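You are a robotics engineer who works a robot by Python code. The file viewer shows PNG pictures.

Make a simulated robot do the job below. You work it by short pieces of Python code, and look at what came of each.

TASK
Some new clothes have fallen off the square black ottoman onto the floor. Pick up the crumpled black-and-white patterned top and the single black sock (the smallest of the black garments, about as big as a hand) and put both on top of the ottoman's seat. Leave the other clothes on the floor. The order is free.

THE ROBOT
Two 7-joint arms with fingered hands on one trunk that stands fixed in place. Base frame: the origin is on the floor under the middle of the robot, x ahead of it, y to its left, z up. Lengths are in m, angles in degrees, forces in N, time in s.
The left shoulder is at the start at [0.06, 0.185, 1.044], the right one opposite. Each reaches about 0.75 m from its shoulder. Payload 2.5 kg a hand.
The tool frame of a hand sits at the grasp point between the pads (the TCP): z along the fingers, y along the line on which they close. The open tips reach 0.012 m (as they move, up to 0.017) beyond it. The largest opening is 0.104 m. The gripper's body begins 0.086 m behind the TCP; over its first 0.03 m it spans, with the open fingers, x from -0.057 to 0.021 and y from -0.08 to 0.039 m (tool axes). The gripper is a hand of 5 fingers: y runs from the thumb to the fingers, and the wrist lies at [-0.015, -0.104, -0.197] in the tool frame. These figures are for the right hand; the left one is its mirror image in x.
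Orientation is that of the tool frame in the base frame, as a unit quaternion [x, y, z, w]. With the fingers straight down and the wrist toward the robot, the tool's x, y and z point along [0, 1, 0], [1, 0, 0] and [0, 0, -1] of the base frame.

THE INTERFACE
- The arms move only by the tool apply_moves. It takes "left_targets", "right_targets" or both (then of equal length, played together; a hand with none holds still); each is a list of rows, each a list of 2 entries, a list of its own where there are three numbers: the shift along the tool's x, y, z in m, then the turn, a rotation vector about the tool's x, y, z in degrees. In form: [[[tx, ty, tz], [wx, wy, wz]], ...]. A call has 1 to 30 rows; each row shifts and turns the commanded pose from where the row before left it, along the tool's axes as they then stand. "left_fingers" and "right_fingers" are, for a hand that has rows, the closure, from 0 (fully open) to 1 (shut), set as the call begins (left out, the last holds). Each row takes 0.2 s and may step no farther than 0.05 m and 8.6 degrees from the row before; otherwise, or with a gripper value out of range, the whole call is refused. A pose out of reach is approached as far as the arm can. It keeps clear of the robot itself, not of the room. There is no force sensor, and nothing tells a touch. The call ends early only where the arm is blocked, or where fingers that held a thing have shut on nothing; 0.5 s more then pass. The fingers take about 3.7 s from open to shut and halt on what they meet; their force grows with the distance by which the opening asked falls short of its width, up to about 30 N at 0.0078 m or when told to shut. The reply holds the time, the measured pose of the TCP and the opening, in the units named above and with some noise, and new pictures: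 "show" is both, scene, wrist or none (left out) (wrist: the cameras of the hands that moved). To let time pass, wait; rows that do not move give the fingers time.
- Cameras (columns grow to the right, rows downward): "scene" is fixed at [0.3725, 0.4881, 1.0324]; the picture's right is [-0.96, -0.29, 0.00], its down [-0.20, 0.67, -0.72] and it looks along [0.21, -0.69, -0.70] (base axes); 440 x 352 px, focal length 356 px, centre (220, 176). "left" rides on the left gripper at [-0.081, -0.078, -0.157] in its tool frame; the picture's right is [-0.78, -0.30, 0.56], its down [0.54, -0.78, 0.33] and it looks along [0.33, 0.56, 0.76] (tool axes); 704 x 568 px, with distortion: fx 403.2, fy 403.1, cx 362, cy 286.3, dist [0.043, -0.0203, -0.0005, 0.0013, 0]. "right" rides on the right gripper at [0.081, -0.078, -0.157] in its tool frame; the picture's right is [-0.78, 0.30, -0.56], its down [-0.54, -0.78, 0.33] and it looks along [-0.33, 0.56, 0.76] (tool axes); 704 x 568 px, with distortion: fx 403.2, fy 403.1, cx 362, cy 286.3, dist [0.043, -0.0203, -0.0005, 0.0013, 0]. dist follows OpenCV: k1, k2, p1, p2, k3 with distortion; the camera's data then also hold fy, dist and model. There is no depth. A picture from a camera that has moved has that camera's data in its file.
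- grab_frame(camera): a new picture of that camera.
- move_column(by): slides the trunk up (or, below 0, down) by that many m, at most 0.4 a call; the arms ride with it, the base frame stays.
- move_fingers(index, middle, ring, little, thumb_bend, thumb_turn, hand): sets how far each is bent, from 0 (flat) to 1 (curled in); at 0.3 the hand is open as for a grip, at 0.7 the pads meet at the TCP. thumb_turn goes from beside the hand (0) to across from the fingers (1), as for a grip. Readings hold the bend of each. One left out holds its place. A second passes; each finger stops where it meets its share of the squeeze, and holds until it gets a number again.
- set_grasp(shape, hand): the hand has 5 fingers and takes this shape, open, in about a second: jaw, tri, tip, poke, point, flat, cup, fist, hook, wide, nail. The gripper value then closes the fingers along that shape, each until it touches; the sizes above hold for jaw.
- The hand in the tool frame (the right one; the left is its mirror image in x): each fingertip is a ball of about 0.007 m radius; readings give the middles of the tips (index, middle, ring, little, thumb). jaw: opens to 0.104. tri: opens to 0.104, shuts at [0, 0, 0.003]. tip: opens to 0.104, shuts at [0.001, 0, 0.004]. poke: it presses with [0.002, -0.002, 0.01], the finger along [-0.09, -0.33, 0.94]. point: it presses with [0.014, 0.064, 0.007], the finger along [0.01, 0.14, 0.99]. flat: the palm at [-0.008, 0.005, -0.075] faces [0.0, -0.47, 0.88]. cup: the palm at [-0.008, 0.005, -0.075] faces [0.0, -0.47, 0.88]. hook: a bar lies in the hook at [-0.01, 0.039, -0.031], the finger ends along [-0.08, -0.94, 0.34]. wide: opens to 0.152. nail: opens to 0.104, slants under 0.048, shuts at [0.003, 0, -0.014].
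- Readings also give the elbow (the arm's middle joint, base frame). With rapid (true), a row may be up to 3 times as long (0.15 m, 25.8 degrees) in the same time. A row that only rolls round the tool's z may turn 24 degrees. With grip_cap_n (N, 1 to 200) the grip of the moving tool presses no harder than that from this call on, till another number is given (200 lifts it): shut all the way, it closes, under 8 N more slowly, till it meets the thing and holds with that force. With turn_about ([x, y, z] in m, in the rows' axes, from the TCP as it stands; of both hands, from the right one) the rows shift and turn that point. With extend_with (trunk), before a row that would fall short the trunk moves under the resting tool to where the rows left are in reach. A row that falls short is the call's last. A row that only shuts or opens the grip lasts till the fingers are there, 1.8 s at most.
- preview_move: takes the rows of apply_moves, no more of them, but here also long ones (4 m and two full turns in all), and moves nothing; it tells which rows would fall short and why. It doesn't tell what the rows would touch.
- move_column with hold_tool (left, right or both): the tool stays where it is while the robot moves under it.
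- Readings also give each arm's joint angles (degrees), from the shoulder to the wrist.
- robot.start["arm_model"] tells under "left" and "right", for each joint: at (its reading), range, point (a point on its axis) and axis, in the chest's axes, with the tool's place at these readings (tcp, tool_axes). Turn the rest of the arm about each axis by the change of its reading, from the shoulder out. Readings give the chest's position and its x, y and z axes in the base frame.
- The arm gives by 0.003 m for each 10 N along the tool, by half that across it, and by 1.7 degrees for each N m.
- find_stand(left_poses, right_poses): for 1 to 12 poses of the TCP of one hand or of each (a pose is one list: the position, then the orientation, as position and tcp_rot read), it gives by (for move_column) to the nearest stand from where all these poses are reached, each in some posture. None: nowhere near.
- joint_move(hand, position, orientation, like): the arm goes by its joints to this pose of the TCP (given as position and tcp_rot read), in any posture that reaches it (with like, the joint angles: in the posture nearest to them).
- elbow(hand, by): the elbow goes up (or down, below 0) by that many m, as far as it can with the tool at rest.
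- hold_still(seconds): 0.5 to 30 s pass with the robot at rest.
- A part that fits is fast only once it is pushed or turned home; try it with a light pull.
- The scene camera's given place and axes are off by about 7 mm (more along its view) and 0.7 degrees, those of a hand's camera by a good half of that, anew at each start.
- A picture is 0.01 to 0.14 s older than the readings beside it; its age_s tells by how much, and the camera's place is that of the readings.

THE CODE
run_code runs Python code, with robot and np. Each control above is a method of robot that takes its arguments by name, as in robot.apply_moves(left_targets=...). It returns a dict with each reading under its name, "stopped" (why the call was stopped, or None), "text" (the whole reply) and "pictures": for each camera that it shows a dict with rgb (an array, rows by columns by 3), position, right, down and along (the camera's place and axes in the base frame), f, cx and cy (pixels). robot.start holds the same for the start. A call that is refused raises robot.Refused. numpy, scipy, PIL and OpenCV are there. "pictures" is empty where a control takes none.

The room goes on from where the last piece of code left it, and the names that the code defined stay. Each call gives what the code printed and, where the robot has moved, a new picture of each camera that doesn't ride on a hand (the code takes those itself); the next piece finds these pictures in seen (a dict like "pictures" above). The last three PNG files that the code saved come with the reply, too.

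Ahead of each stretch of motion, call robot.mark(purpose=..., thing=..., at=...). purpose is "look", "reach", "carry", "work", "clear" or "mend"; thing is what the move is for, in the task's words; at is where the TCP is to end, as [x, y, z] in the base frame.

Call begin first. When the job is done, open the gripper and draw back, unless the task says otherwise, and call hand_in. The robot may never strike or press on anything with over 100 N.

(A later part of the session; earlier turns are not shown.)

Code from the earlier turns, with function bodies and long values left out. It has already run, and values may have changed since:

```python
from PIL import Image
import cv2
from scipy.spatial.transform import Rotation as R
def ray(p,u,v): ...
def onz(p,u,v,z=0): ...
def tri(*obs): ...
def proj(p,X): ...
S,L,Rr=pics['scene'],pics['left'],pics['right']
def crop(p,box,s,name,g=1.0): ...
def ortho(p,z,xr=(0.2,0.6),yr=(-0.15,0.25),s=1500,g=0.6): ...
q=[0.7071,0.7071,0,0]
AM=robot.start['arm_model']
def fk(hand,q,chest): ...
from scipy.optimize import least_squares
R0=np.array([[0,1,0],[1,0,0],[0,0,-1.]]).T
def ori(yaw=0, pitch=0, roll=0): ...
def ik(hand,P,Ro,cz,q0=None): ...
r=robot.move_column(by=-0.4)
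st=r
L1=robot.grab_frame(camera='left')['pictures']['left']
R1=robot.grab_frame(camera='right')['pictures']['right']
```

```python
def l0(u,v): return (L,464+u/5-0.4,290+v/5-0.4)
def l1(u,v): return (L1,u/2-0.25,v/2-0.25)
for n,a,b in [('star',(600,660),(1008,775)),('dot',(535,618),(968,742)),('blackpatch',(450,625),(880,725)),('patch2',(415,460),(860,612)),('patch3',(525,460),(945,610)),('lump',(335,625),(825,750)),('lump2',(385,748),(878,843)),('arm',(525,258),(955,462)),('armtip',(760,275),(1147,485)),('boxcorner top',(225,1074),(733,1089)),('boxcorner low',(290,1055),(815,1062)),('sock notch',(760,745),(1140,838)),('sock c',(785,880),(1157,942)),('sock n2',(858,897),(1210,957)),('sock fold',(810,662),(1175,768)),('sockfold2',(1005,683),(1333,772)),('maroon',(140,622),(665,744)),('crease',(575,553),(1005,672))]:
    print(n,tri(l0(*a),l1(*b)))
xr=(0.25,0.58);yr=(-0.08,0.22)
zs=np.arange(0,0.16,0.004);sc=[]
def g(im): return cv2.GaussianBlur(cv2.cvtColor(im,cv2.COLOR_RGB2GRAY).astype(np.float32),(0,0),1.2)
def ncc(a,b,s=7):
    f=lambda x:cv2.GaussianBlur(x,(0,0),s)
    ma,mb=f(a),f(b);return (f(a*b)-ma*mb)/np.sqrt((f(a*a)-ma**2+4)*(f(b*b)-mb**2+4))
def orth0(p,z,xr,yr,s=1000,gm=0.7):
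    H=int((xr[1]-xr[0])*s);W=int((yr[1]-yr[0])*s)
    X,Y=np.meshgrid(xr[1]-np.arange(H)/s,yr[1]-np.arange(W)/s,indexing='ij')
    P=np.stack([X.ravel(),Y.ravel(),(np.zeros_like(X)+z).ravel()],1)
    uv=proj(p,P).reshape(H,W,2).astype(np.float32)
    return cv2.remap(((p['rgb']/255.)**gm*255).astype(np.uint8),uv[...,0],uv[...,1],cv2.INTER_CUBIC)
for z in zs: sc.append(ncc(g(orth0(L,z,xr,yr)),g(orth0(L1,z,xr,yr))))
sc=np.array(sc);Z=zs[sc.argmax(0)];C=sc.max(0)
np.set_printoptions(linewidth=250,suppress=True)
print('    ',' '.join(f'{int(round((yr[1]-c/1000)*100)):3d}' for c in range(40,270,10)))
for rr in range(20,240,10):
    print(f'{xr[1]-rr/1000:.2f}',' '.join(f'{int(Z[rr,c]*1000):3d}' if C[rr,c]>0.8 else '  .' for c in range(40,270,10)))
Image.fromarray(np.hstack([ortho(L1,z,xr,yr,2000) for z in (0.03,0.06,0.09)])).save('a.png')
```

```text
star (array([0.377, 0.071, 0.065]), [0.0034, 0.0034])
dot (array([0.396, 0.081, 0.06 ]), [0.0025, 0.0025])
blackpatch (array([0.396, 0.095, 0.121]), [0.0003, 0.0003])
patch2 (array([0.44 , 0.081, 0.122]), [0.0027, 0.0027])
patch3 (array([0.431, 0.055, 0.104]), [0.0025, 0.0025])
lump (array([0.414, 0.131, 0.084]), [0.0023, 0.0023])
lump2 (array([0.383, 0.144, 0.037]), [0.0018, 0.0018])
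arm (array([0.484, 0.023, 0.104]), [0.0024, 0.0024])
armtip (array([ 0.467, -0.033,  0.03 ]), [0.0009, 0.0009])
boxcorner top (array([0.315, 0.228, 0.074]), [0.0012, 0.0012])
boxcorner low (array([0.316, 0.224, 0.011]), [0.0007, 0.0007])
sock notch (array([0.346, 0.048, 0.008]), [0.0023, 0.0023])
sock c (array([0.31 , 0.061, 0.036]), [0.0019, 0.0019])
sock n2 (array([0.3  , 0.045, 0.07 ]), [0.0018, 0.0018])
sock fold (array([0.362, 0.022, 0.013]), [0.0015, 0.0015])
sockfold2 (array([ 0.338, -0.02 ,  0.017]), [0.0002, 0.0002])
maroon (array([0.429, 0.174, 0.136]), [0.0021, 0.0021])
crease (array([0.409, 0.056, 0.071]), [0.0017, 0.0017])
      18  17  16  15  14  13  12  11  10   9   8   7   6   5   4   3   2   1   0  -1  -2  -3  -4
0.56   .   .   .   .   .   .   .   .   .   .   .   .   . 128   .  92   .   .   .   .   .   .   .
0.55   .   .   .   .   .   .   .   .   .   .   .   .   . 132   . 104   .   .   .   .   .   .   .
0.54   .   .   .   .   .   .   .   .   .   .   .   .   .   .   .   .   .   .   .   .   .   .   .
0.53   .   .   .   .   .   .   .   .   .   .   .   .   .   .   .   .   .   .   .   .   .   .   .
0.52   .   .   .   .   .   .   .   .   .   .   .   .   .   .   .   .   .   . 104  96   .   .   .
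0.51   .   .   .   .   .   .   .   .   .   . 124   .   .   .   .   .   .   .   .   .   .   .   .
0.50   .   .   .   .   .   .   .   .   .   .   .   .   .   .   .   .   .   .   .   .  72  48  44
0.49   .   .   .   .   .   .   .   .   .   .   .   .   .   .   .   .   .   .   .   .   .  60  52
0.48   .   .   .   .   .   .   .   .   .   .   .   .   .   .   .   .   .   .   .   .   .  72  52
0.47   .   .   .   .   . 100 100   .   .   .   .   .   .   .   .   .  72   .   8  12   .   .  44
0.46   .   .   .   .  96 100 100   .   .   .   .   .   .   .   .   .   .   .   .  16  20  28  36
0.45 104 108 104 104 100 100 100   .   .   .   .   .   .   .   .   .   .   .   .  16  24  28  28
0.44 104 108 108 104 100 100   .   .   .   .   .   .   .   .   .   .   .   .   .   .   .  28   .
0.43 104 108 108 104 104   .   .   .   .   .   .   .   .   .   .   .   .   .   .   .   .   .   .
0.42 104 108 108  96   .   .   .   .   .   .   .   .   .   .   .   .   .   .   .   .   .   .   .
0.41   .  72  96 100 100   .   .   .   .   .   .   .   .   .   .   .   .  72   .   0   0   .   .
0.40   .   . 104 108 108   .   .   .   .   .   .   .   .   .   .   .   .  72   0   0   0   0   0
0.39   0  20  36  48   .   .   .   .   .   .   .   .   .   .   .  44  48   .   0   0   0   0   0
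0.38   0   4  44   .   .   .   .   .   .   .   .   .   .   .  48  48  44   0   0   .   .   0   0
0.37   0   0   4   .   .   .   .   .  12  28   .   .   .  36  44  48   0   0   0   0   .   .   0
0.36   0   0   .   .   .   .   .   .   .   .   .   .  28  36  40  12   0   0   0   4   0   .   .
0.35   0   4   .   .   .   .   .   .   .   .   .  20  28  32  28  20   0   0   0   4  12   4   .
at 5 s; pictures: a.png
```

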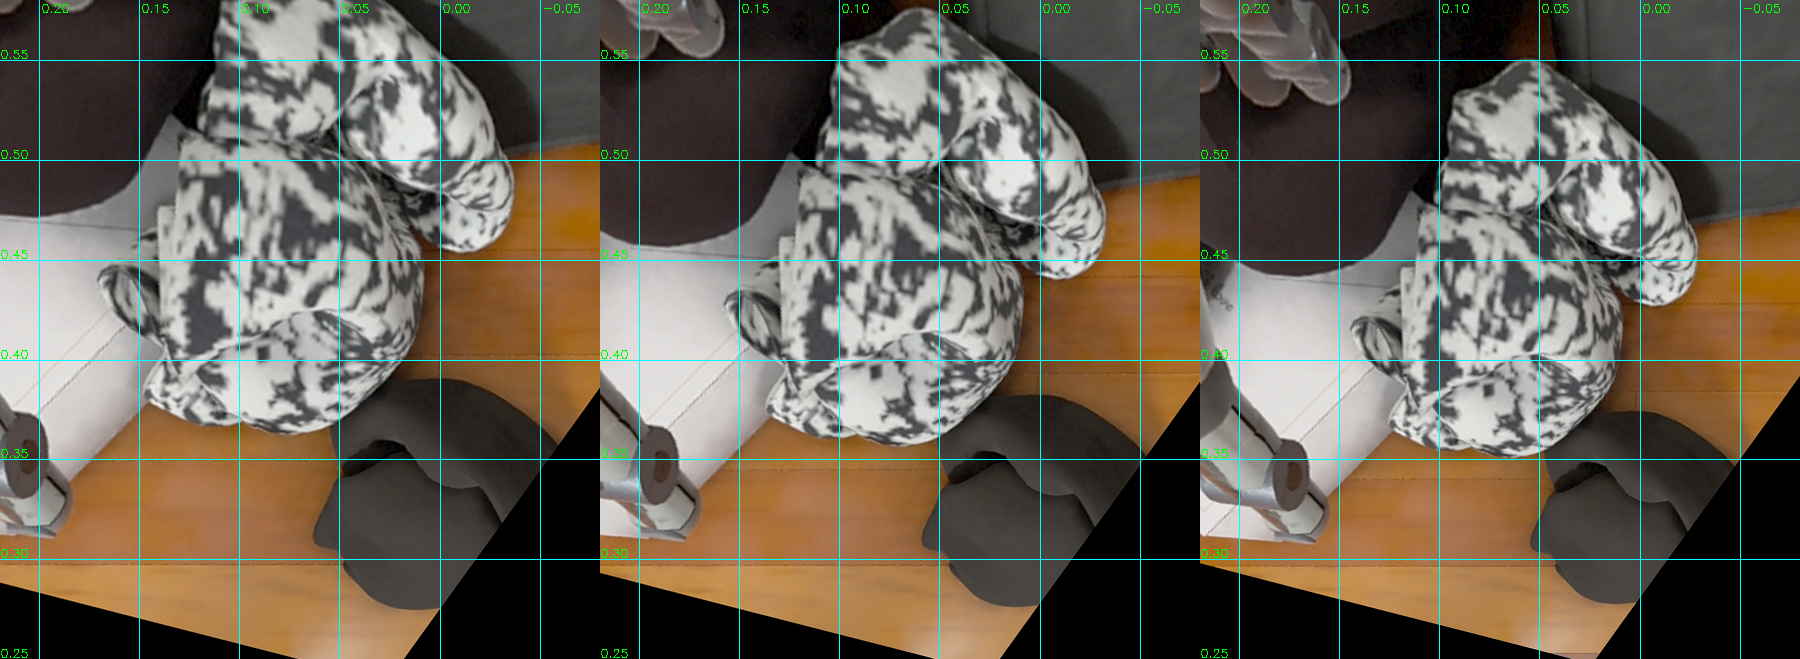

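```python
def s0(u,v): return (S,190+u/8-0.44,255+v/8-0.44)
for n,a,b in [('star',(635,630),(1008,775)),('dot',(568,686),(968,742)),('blackpatch',(545,603),(880,725)),('patch2',(435,490),(860,612)),('patch3',(490,435),(945,610)),('lump',(470,700),(825,750)),('arm white',(400,290),(1000,470)),('white2',(335,350),(860,470)),('sock c',(797,692),(1135,850)),('sock c2',(797,692),(1157,942)),('sock n2',(840,660),(1210,957)),('sockfold',(760,450),(1275,792))]:
    print(n,tri(s0(*a),l1(*b)))
xr=(0.25,0.58);yr=(-0.08,0.22);z0=0.08;s=1500
A=cv2.cvtColor(orth0(L1,z0,xr,yr,s),cv2.COLOR_RGB2GRAY);A=cv2.GaussianBlur(A,(0,0),1.5);B=cv2.cvtColor(orth0(L,z0,xr,yr,s),cv2.COLOR_RGB2GRAY)
dis=cv2.DISOpticalFlow_create(2);dis.setFinestScale(0);dis.setPatchSize(16);fl=dis.calc(A,B,None)
vis=cv2.resize(L1['rgb'][180:460,370:650],None,fx=4,fy=4,interpolation=cv2.INTER_CUBIC)
for rr in range(45,345,24):
    for c in range(100,390,27):
        P=np.array([xr[1]-rr/s,yr[1]-c/s,z0]);Q=np.array([xr[1]-(rr+fl[rr,c,1])/s,yr[1]-(c+fl[rr,c,0])/s,z0])
        a=proj(L1,P)[0];b=proj(L,Q)[0];X,e=tri((L1,*a),(L,*b))
        u,v=int((a[0]-370)*4),int((a[1]-180)*4)
        cv2.circle(vis,(u,v),3,(255,0,0),-1);cv2.putText(vis,f'{X[0]*100:.0f},{X[1]*100:.0f}',(u-15,v-5),0,0.5,(0,200,255),2);cv2.putText(vis,f'{X[2]*1000:.0f}',(u-10,v+18),0,0.6,(255,0,0),2)
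Image.fromarray(vis).save('a.png')
```

```text
star (array([0.368, 0.076, 0.068]), [0.007, 0.007])
dot (array([0.388, 0.09 , 0.047]), [0.0108, 0.0108])
blackpatch (array([0.394, 0.098, 0.116]), [0.0035, 0.0035])
patch2 (array([0.433, 0.081, 0.132]), [0.0002, 0.0002])
patch3 (array([0.42 , 0.054, 0.124]), [0.0003, 0.0003])
lump (array([0.408, 0.128, 0.096]), [0.0001, 0.0001])
arm white (array([0.461, 0.012, 0.119]), [0.0019, 0.0019])
white2 (array([0.475, 0.053, 0.148]), [0.0002, 0.0002])
sock c (array([0.321, 0.058, 0.026]), [0.019, 0.019])
sock c2 (array([0.306, 0.064, 0.023]), [0.0029, 0.0029])
sock n2 (array([0.295, 0.05 , 0.026]), [0.0039, 0.0039])
sockfold (array([0.333, 0.001, 0.061]), [0.0013, 0.0013])
at 5 s; pictures: a.png
```

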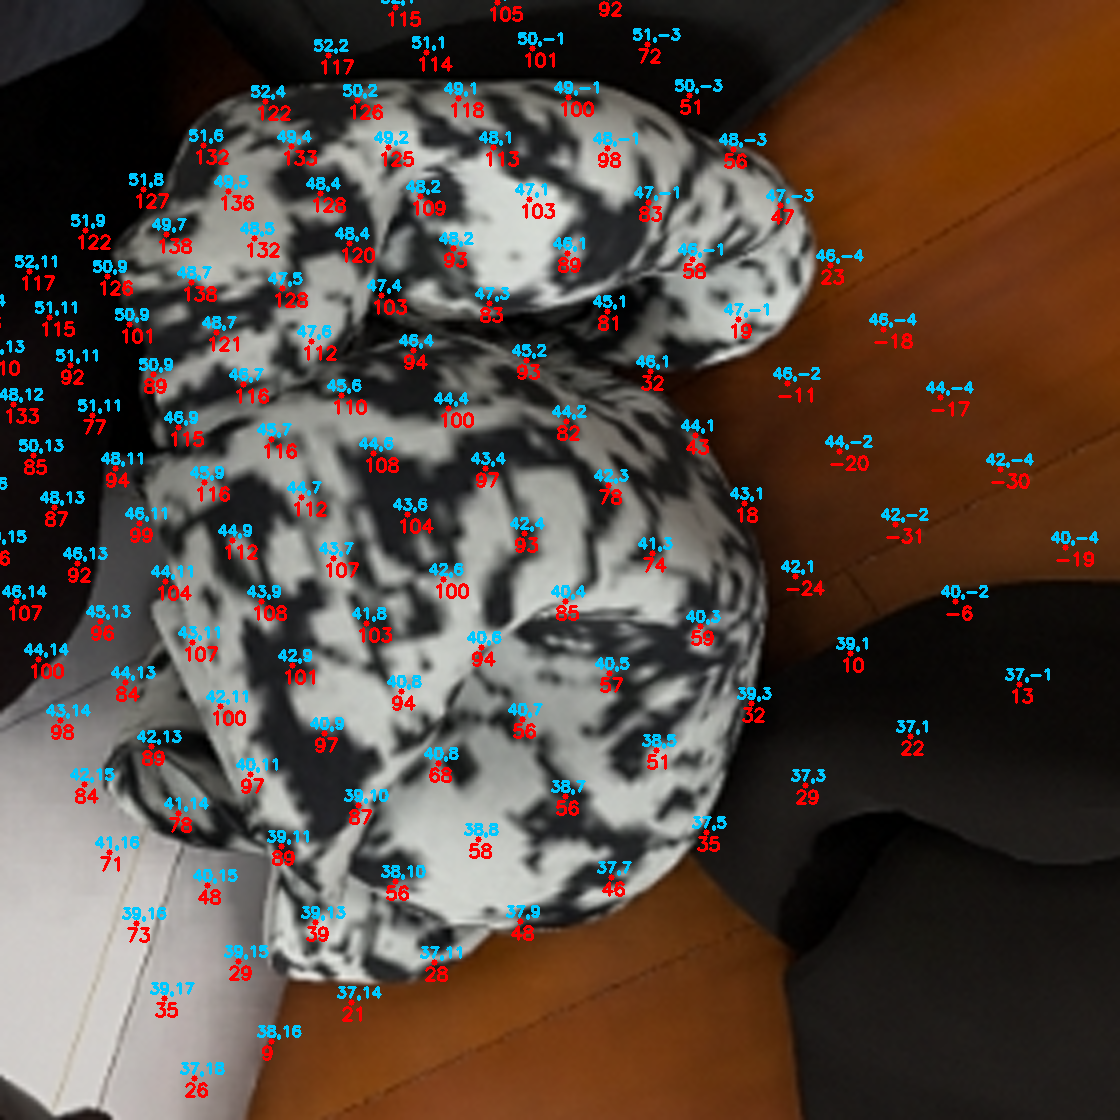

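```python
from scipy.interpolate import PchipInterpolator
from scipy.spatial.transform import Slerp
def pose(h,s=None):
    s=s or st
    return np.array(s[h+'_position'],float),R.from_quat(s[h+'_tcp_rot']).as_matrix()
def path(start,wps,step=0.03,ang=7.0,n=None,ease=True):
    Ps=np.array([start[0]]+[np.array(w[0],float) for w in wps]);Rs=R.from_matrix([start[1]]+[w[1] for w in wps])
    d=[max(np.linalg.norm(Ps[i+1]-Ps[i])/step,np.degrees((Rs[i].inv()*Rs[i+1]).magnitude())/ang,1e-3) for i in range(len(wps))]
    T=np.r_[0,np.cumsum(d)]
    n=n or int(np.ceil(T[-1]))+(1 if ease else 0)
    w=np.ones(n)
    if ease and n>3: w[0]=w[-1]=0.5
    ts=np.clip(np.r_[0,np.cumsum(w)]/w.sum()*T[-1],0,T[-1])
    P=PchipInterpolator(T,Ps)(ts);Q=Slerp(T,Rs)(ts).as_matrix()
    rows=[[(Q[i].T@(P[i+1]-P[i])).tolist(),R.from_matrix(Q[i].T@Q[i+1]).as_rotvec(degrees=True).tolist()] for i in range(n)]
    return rows
def lean(Ro,deg,az=0):
    ax=np.array([np.sin(np.radians(az)),-np.cos(np.radians(az)),0])
    return R.from_rotvec(ax*np.radians(deg)).as_matrix()@Ro
Rg=lean(ori(-103,-8),14); Pg=np.array([0.424,0.058,0.072])
print(Rg.round(2)); print(ik('left',Pg,Rg,0.644))
for nme,t in dict(index=[-0.006,0.074,-0.005],middle=[0.011,0.074,-0.005],ring=[0.028,0.074,-0.008],little=[0.043,0.07,-0.025],thumb=[0,-0.074,-0.005],body=[0.058,-0.08,-0.116],body2=[0.058,0.04,-0.086],cam=[-0.081,-0.078,-0.157]).items(): print(nme,(Pg+Rg@t).round(3))
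Ppre=Pg-Rg[:,2]*0.10
print(Ppre)
rows=path(pose('left'),[(Ppre,Rg),(Pg,Rg)]);print(len(rows))
print(robot.preview_move(left_targets=rows)['text'])
```

```text
[[ 0.95 -0.18  0.27]
 [-0.22 -0.96  0.14]
 [ 0.24 -0.19 -0.95]]
(array([  23.,    5.,  -29.,   47.,   46.,  -55., -103.]), 0.0, array([0.18, 0.2 , 0.4 ]), array([0.4 , 0.13, 0.28]))
index [ 0.403 -0.013  0.061]
middle [ 0.42  -0.017  0.065]
ring [ 0.435 -0.021  0.072]
little [ 0.445 -0.023  0.093]
thumb [0.436 0.129 0.091]
body [0.462 0.106 0.211]
body2 [ 0.448 -0.005  0.16 ]
cam [0.319 0.13  0.217]
[0.39700553 0.04443939 0.1673279 ]
20
every row is in reach
left fingertips at the last pose, as now bent (base frame): [[0.408, 0.003, 0.056], [0.425, -0.002, 0.059], [0.439, -0.007, 0.067], [0.449, -0.01, 0.089], [0.435, 0.114, 0.081]]
at 5 s; pictures: scene
```

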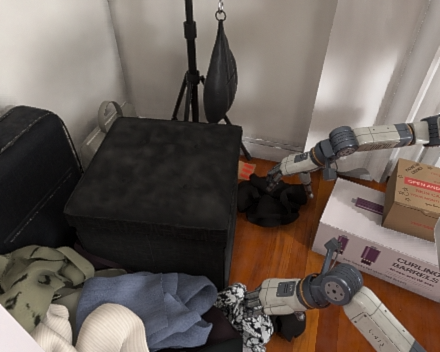

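```python
def show(r,h):
    global st; st=r
    print('stopped',r['stopped'],'t',r['time_s'],'chest',r['chest position'])
    for k in ('position','tcp_rot','gripper_width','bend','fingertips','joint angles','elbow'): print(h,k,r[f'{h}_{k}'])
    p,Ro=pose(h,r); print('tips base',(p+np.array(r[h+'_fingertips'])@Ro.T).round(3).tolist())
robot.mark(purpose='reach',thing='black-and-white patterned top',at=Pg.tolist())
st=robot.set_grasp(shape='wide',hand='left')
rows=path(pose('left'),[(Ppre,Rg)],ang=8)
r=robot.apply_moves(left_targets=rows,left_fingers=0.1,show='wrist');show(r,'left')
L2=r['pictures']['left'];crop(L2,(0,0,704,568),2,'a.png',0.7)
```

```text
stopped None t 9.5 chest [0.0002, -0.0001, 0.644]
left position [0.3961, 0.0447, 0.1654]
left tcp_rot [0.983, -0.102, 0.129, -0.083]
left gripper_width 0.1393
left bend [0.2, 0.21, 0.18, 0.09, 0.0, 1.0]
left fingertips [[-0.006, 0.0755, -0.0077], [0.0109, 0.0753, -0.0061], [0.028, 0.0759, -0.0098], [0.0441, 0.0722, -0.0306], [-0.0005, -0.0765, -0.0093]]
left joint angles [32.1, 28.0, -62.8, 84.6, 58.3, -54.7, -64.6]
left elbow [0.2, 0.2959, 0.4393]
tips base [[0.375, -0.028, 0.157], [0.391, -0.031, 0.16], [0.406, -0.036, 0.167], [0.417, -0.039, 0.191], [0.407, 0.117, 0.189]]
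at 10 s; pictures: scene, a.png
```

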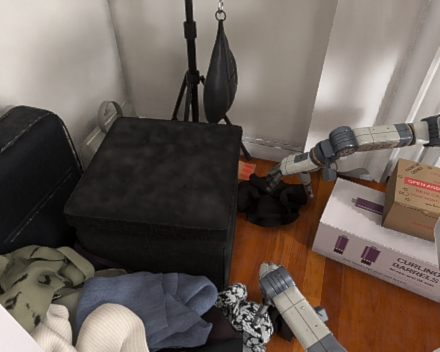

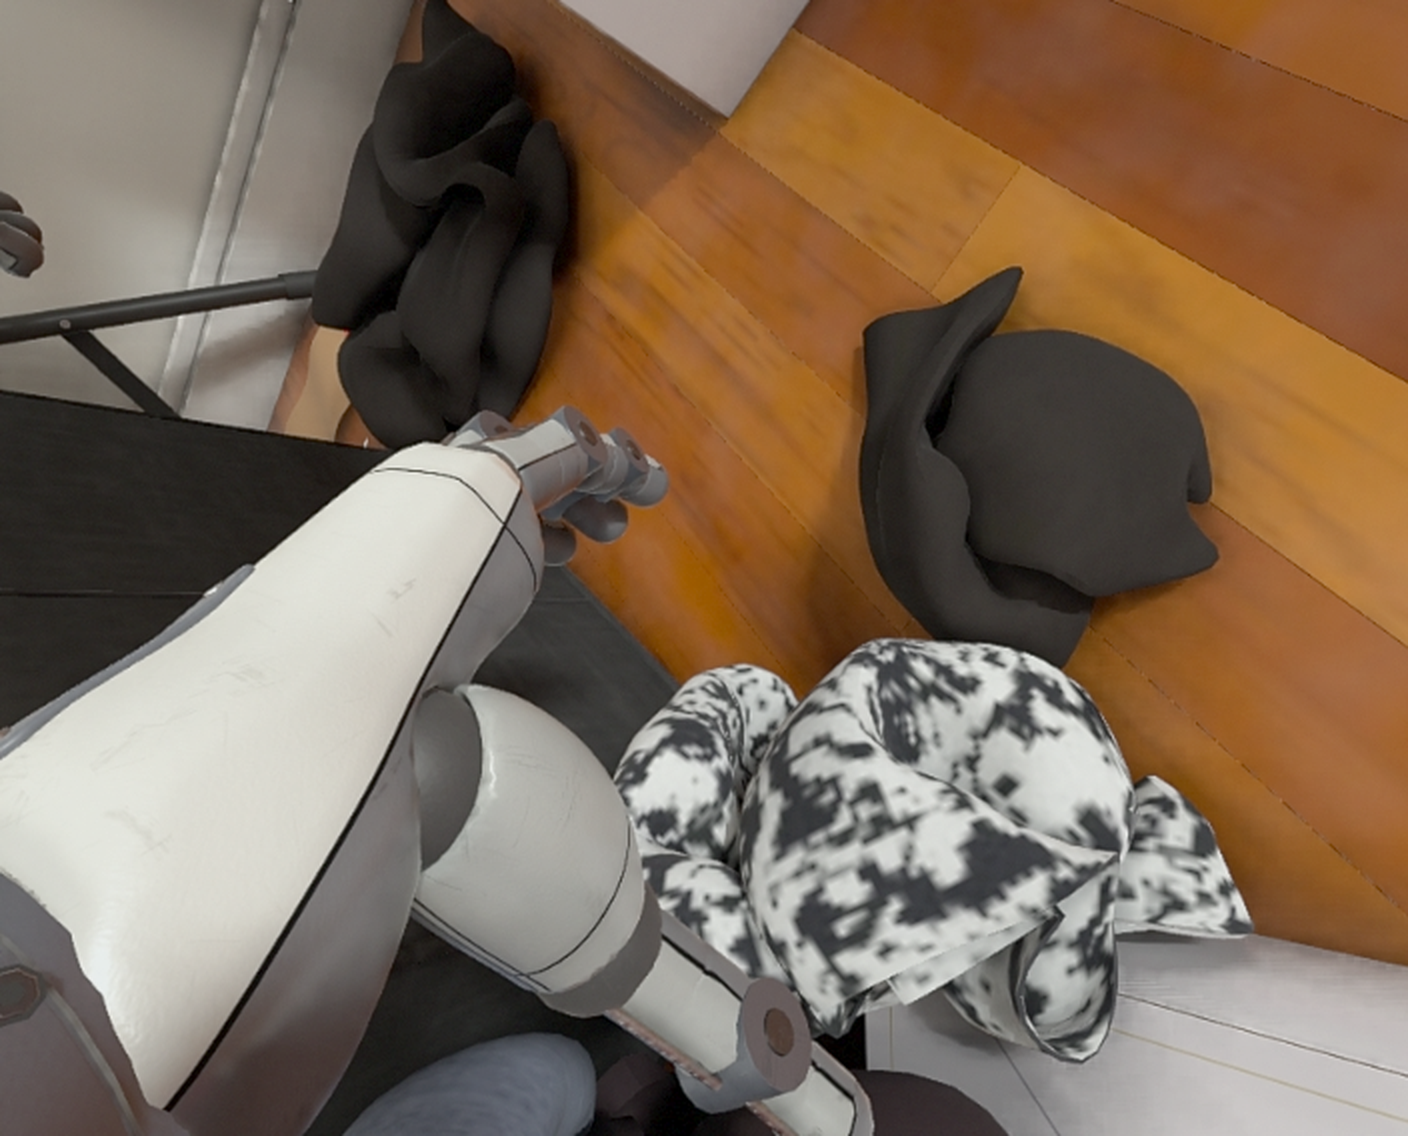

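```python
def l2(u,v): return (L2,u/2-0.25,v/2-0.25)
for n,a,b in [('star',(1045,735),(1008,775)),('dot',(1007,786),(968,742)),('blackpatch',(985,868),(880,725)),('patch2',(850,920),(860,612)),('patch3',(810,785),(945,610)),('lump2',(1252,932),(874,843)),('corner',(838,1035),(811,592)),('flap',(905,1003),(818,660)),('lump',(1085,1060),(793,745)),('boxcorner',(867,1012),(795,588)),('sock c',(1217,562),(1153,940)),('sock n2',(1208,500),(1212,960)),('sock c3',(1095,596),(1135,850)),('sockfold',(968,495),(1275,792)),('gold',(1115,1030),(812,778)),('seam',(1118,996),(832,784))]:
    print(n,tri(l2(*a),l1(*b)))
for n,a,b in [('sock tip',(1020,268),(955,400)),('sock corner',(866,325),(833,260)),('sock c',(1217,562),(797,692)),('n2',(1208,500),(840,660))]: print(n,tri(l2(*a),s0(*b)))
xr=(0.24,0.52);yr=(-0.1,0.22)
Image.fromarray(np.vstack([np.hstack([ortho(p,z,xr,yr,1800) for z in (0.0,0.04,0.085)]) for p in (L1,L2)])).save('a.png')
```

```text
star (array([0.378, 0.075, 0.06 ]), [0.0018, 0.0018])
dot (array([0.392, 0.081, 0.074]), [0.0019, 0.0019])
blackpatch (array([0.398, 0.097, 0.112]), [0.0011, 0.0011])
patch2 (array([0.442, 0.085, 0.112]), [0.0014, 0.0014])
patch3 (array([0.419, 0.054, 0.123]), [0.0013, 0.0013])
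lump2 (array([0.381, 0.145, 0.042]), [0.0009, 0.0009])
corner (array([0.468, 0.103, 0.109]), [0.0018, 0.0018])
flap (array([0.433, 0.108, 0.121]), [0.0018, 0.0018])
lump (array([0.417, 0.141, 0.095]), [0.0008, 0.0008])
boxcorner (array([0.468, 0.106, 0.104]), [0.0063, 0.0063])
sock c (array([0.313, 0.065, 0.016]), [0.0025, 0.0025])
sock n2 (array([0.3  , 0.05 , 0.017]), [0.0023, 0.0023])
sock c3 (array([0.341, 0.051, 0.038]), [0.003, 0.003])
sockfold (array([0.34 , 0.001, 0.05 ]), [0.0044, 0.0044])
gold (array([0.402, 0.139, 0.099]), [0.0028, 0.0028])
seam (array([0.398, 0.134, 0.093]), [0.003, 0.003])
sock tip (array([0.28 , 0.014, 0.145]), [0.0056, 0.0056])
sock corner (array([ 0.321, -0.081,  0.049]), [0.0052, 0.0052])
sock c (array([0.309, 0.074, 0.052]), [0.0042, 0.0042])
n2 (array([0.297, 0.062, 0.057]), [0.0043, 0.0043])
at 10 s; pictures: a.png
```

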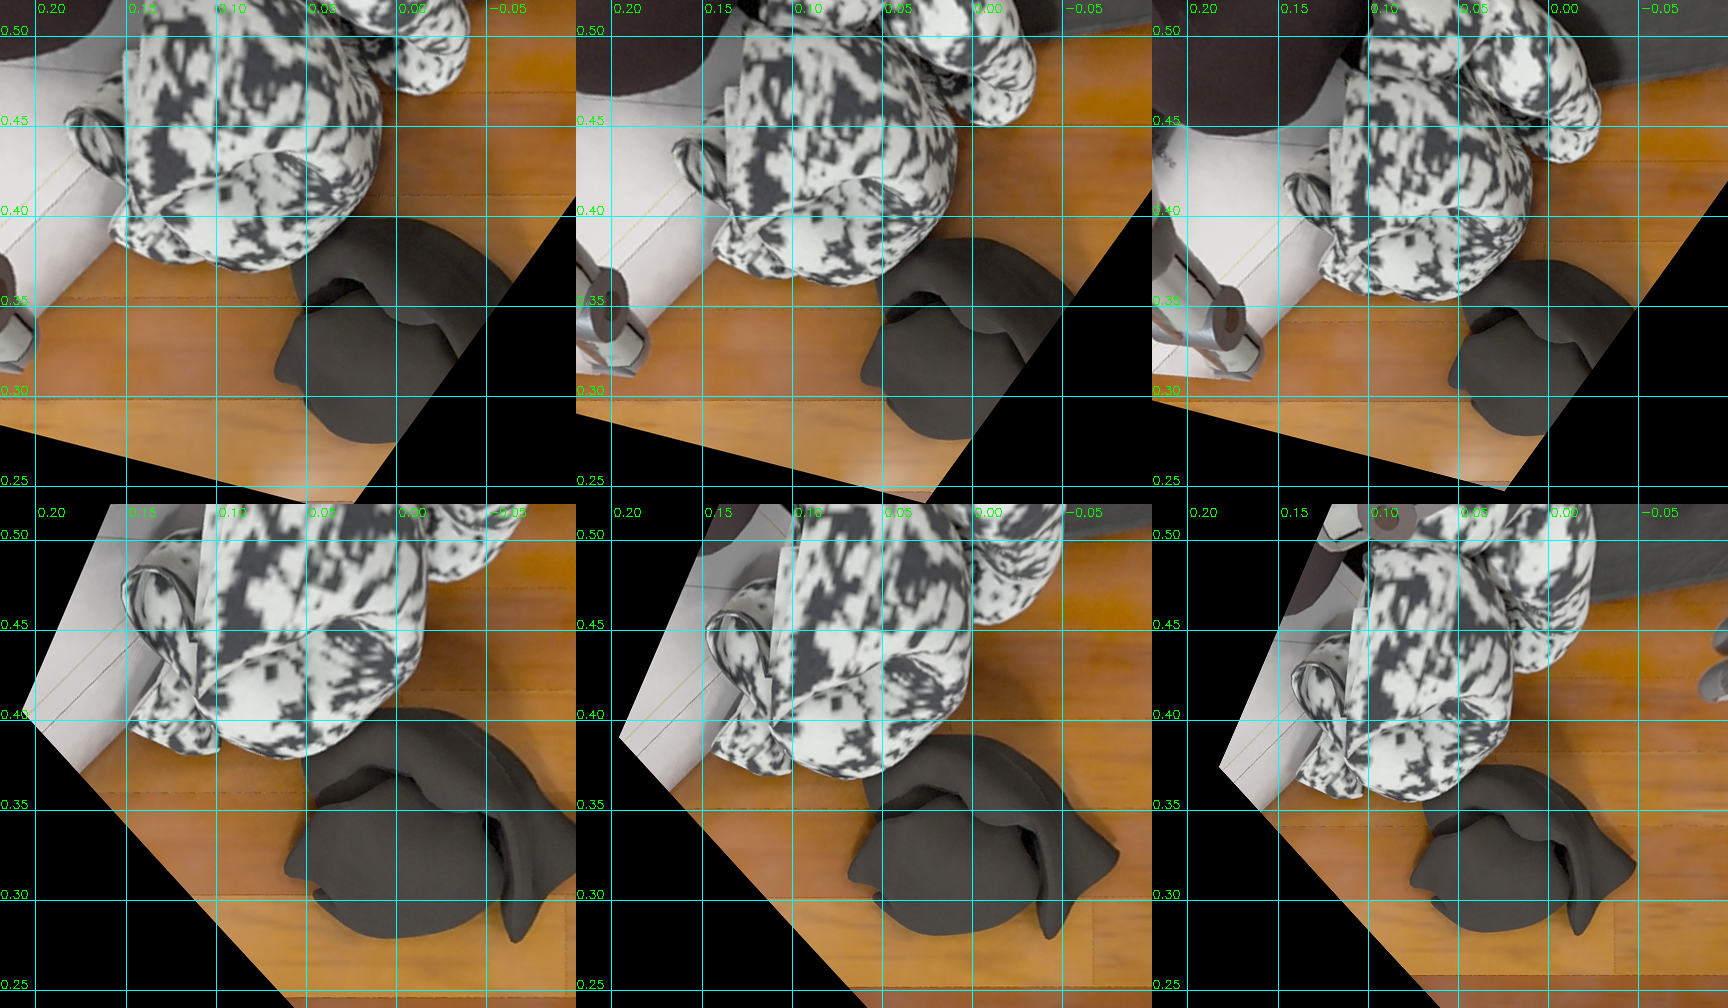

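```python
xr=(0.35,0.50);yr=(0.08,0.20)
Image.fromarray(np.vstack([np.hstack([ortho(p,z,xr,yr,3500,1.2) for z in (0.06,0.075,0.09,0.105)]) for p in (L1,L2)])).save('a.png')
```

```text
at 10 s; pictures: a.png
```

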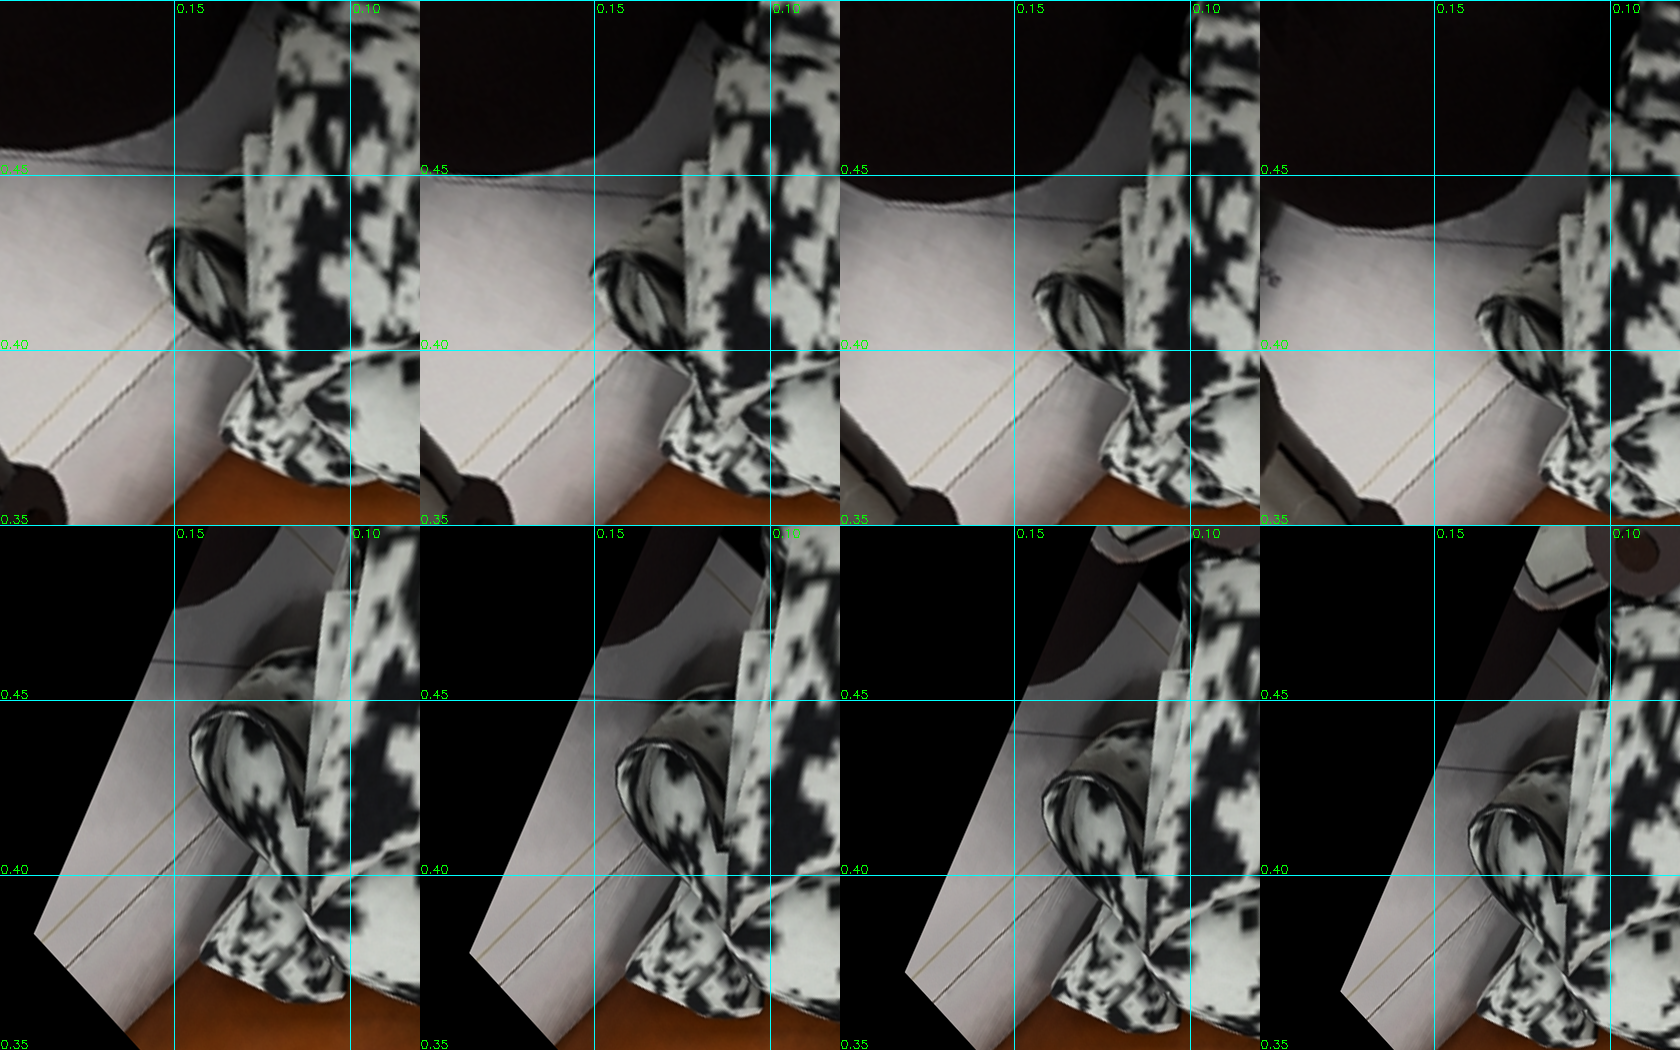

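```python
Rg=lean(ori(-103,-12),14); Pg=np.array([0.423,0.058,0.079])
robot.mark(purpose='reach',thing='black-and-white patterned top',at=Pg.tolist())
rows=path(pose('left'),[(Pg,Rg)],step=0.02)
r=robot.apply_moves(left_targets=rows,left_fingers=0.14,show='wrist');show(r,'left')
L3=r['pictures']['left'];crop(L3,(0,0,704,568),2,'a.png',0.7)
if r['stopped'] is None and np.linalg.norm(pose('left')[0]-Pg)<0.008:
    r=robot.apply_moves(left_targets=[[[0,0,0],[0,0,0]]]*6,left_fingers=1.0,grip_cap_n=20,show='wrist');show(r,'left')
    L4=r['pictures']['left'];crop(L4,(0,0,704,568),2,'b.png',0.7)
```

```text
stopped None t 11.2 chest [0.0002, -0.0001, 0.644]
left position [0.424, 0.0589, 0.079]
left tcp_rot [0.979, -0.099, 0.133, -0.117]
left gripper_width 0.1308
left bend [0.22, 0.23, 0.21, 0.14, 0.0, 1.0]
left fingertips [[-0.0065, 0.0726, -0.0045], [0.0109, 0.0719, -0.0043], [0.0279, 0.0732, -0.0081], [0.0432, 0.0675, -0.0268], [0.0, -0.0733, -0.0059]]
left joint angles [32.8, 15.3, -63.8, 53.2, 62.4, -43.8, -82.2]
left elbow [0.2105, 0.2381, 0.4245]
tips base [[0.405, -0.01, 0.063], [0.421, -0.013, 0.067], [0.436, -0.019, 0.075], [0.446, -0.021, 0.097], [0.434, 0.128, 0.103]]
stopped None t 17.5 chest [0.0002, -0.0001, 0.644]
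left position [0.4238, 0.0594, 0.0794]
left tcp_rot [0.979, -0.098, 0.134, -0.117]
left gripper_width 0.0
left bend [0.69, 0.71, 0.71, 0.72, 0.7, 1.0]
left fingertips [[-0.0065, 0.0038, 0.0046], [0.0125, 0.0034, 0.0043], [0.0276, 0.0009, 0.0015], [0.0417, 0.0018, -0.0119], [0.0013, -0.0142, 0.0043]]
left joint angles [32.7, 15.5, -63.8, 53.5, 62.3, -43.9, -82.1]
left elbow [0.2113, 0.2376, 0.4248]
tips base [[0.418, 0.058, 0.073], [0.436, 0.054, 0.077], [0.45, 0.053, 0.084], [0.46, 0.046, 0.1], [0.429, 0.074, 0.079]]
at 18 s; pictures: scene, a.png, b.png
```

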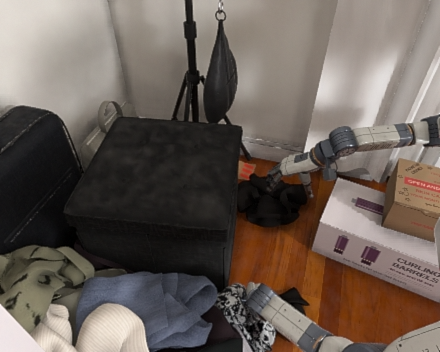

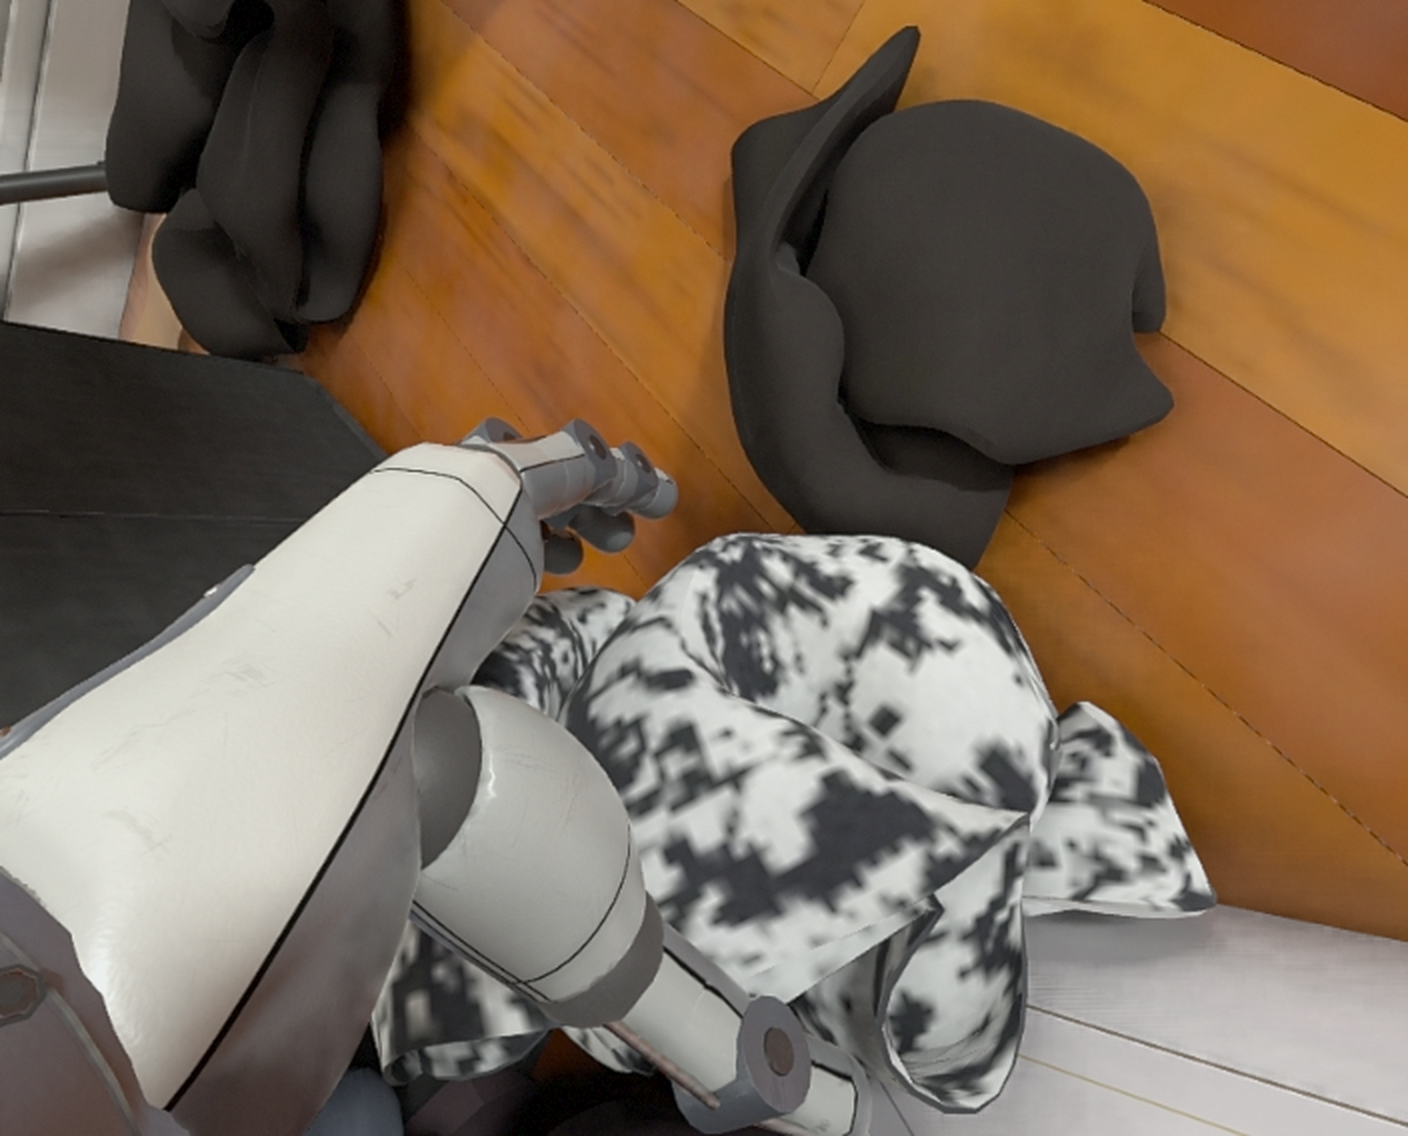

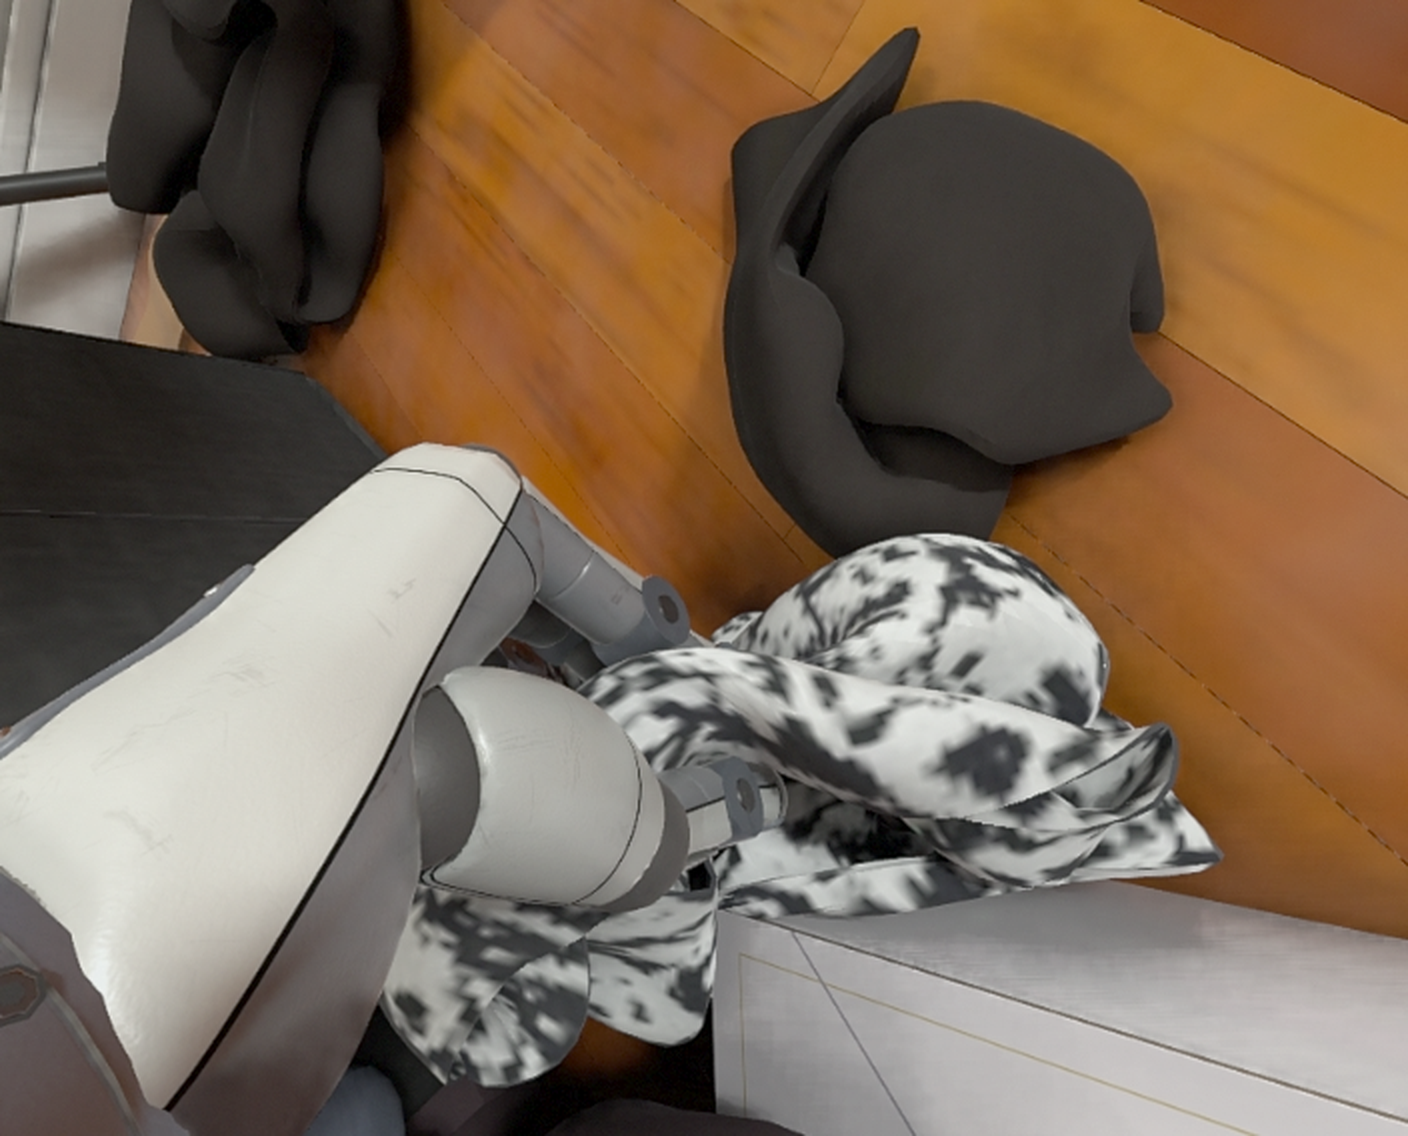

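```python
robot.mark(purpose='carry',thing='black-and-white patterned top',at=[0.70,-0.06,0.48])
rows=path(pose('left'),[([0.405,0.05,0.19],Rg),([0.39,0.03,0.47],lean(ori(-60,0),14,-15))],step=0.03)
r=robot.apply_moves(left_targets=rows,show='both');show(r,'left')
L5=r['pictures']['left'];crop(L5,(0,0,704,568),2,'a.png',0.7)
S5=r['pictures']['scene'];crop(S5,(0,0,440,352),3,'b.png',0.7)
```

```text
stopped None t 20.9 chest [0.0002, -0.0001, 0.644]
left position [0.3923, 0.0271, 0.4725]
left tcp_rot [0.96, 0.254, 0.102, 0.06]
left gripper_width 0.0
left bend [0.69, 0.71, 0.71, 0.72, 0.7, 1.0]
left fingertips [[-0.0065, 0.0038, 0.0046], [0.0125, 0.0034, 0.0043], [0.0297, 0.0018, 0.0011], [0.0417, 0.0018, -0.0119], [0.0013, -0.0142, 0.0043]]
left joint angles [44.3, 35.1, -36.9, 131.5, 56.5, -83.4, 4.3]
left elbow [0.2299, 0.3312, 0.4926]
tips base [[0.39, 0.02, 0.468], [0.406, 0.03, 0.471], [0.419, 0.04, 0.477], [0.426, 0.047, 0.491], [0.388, 0.04, 0.466]]
at 21 s; pictures: scene, a.png, b.png
```

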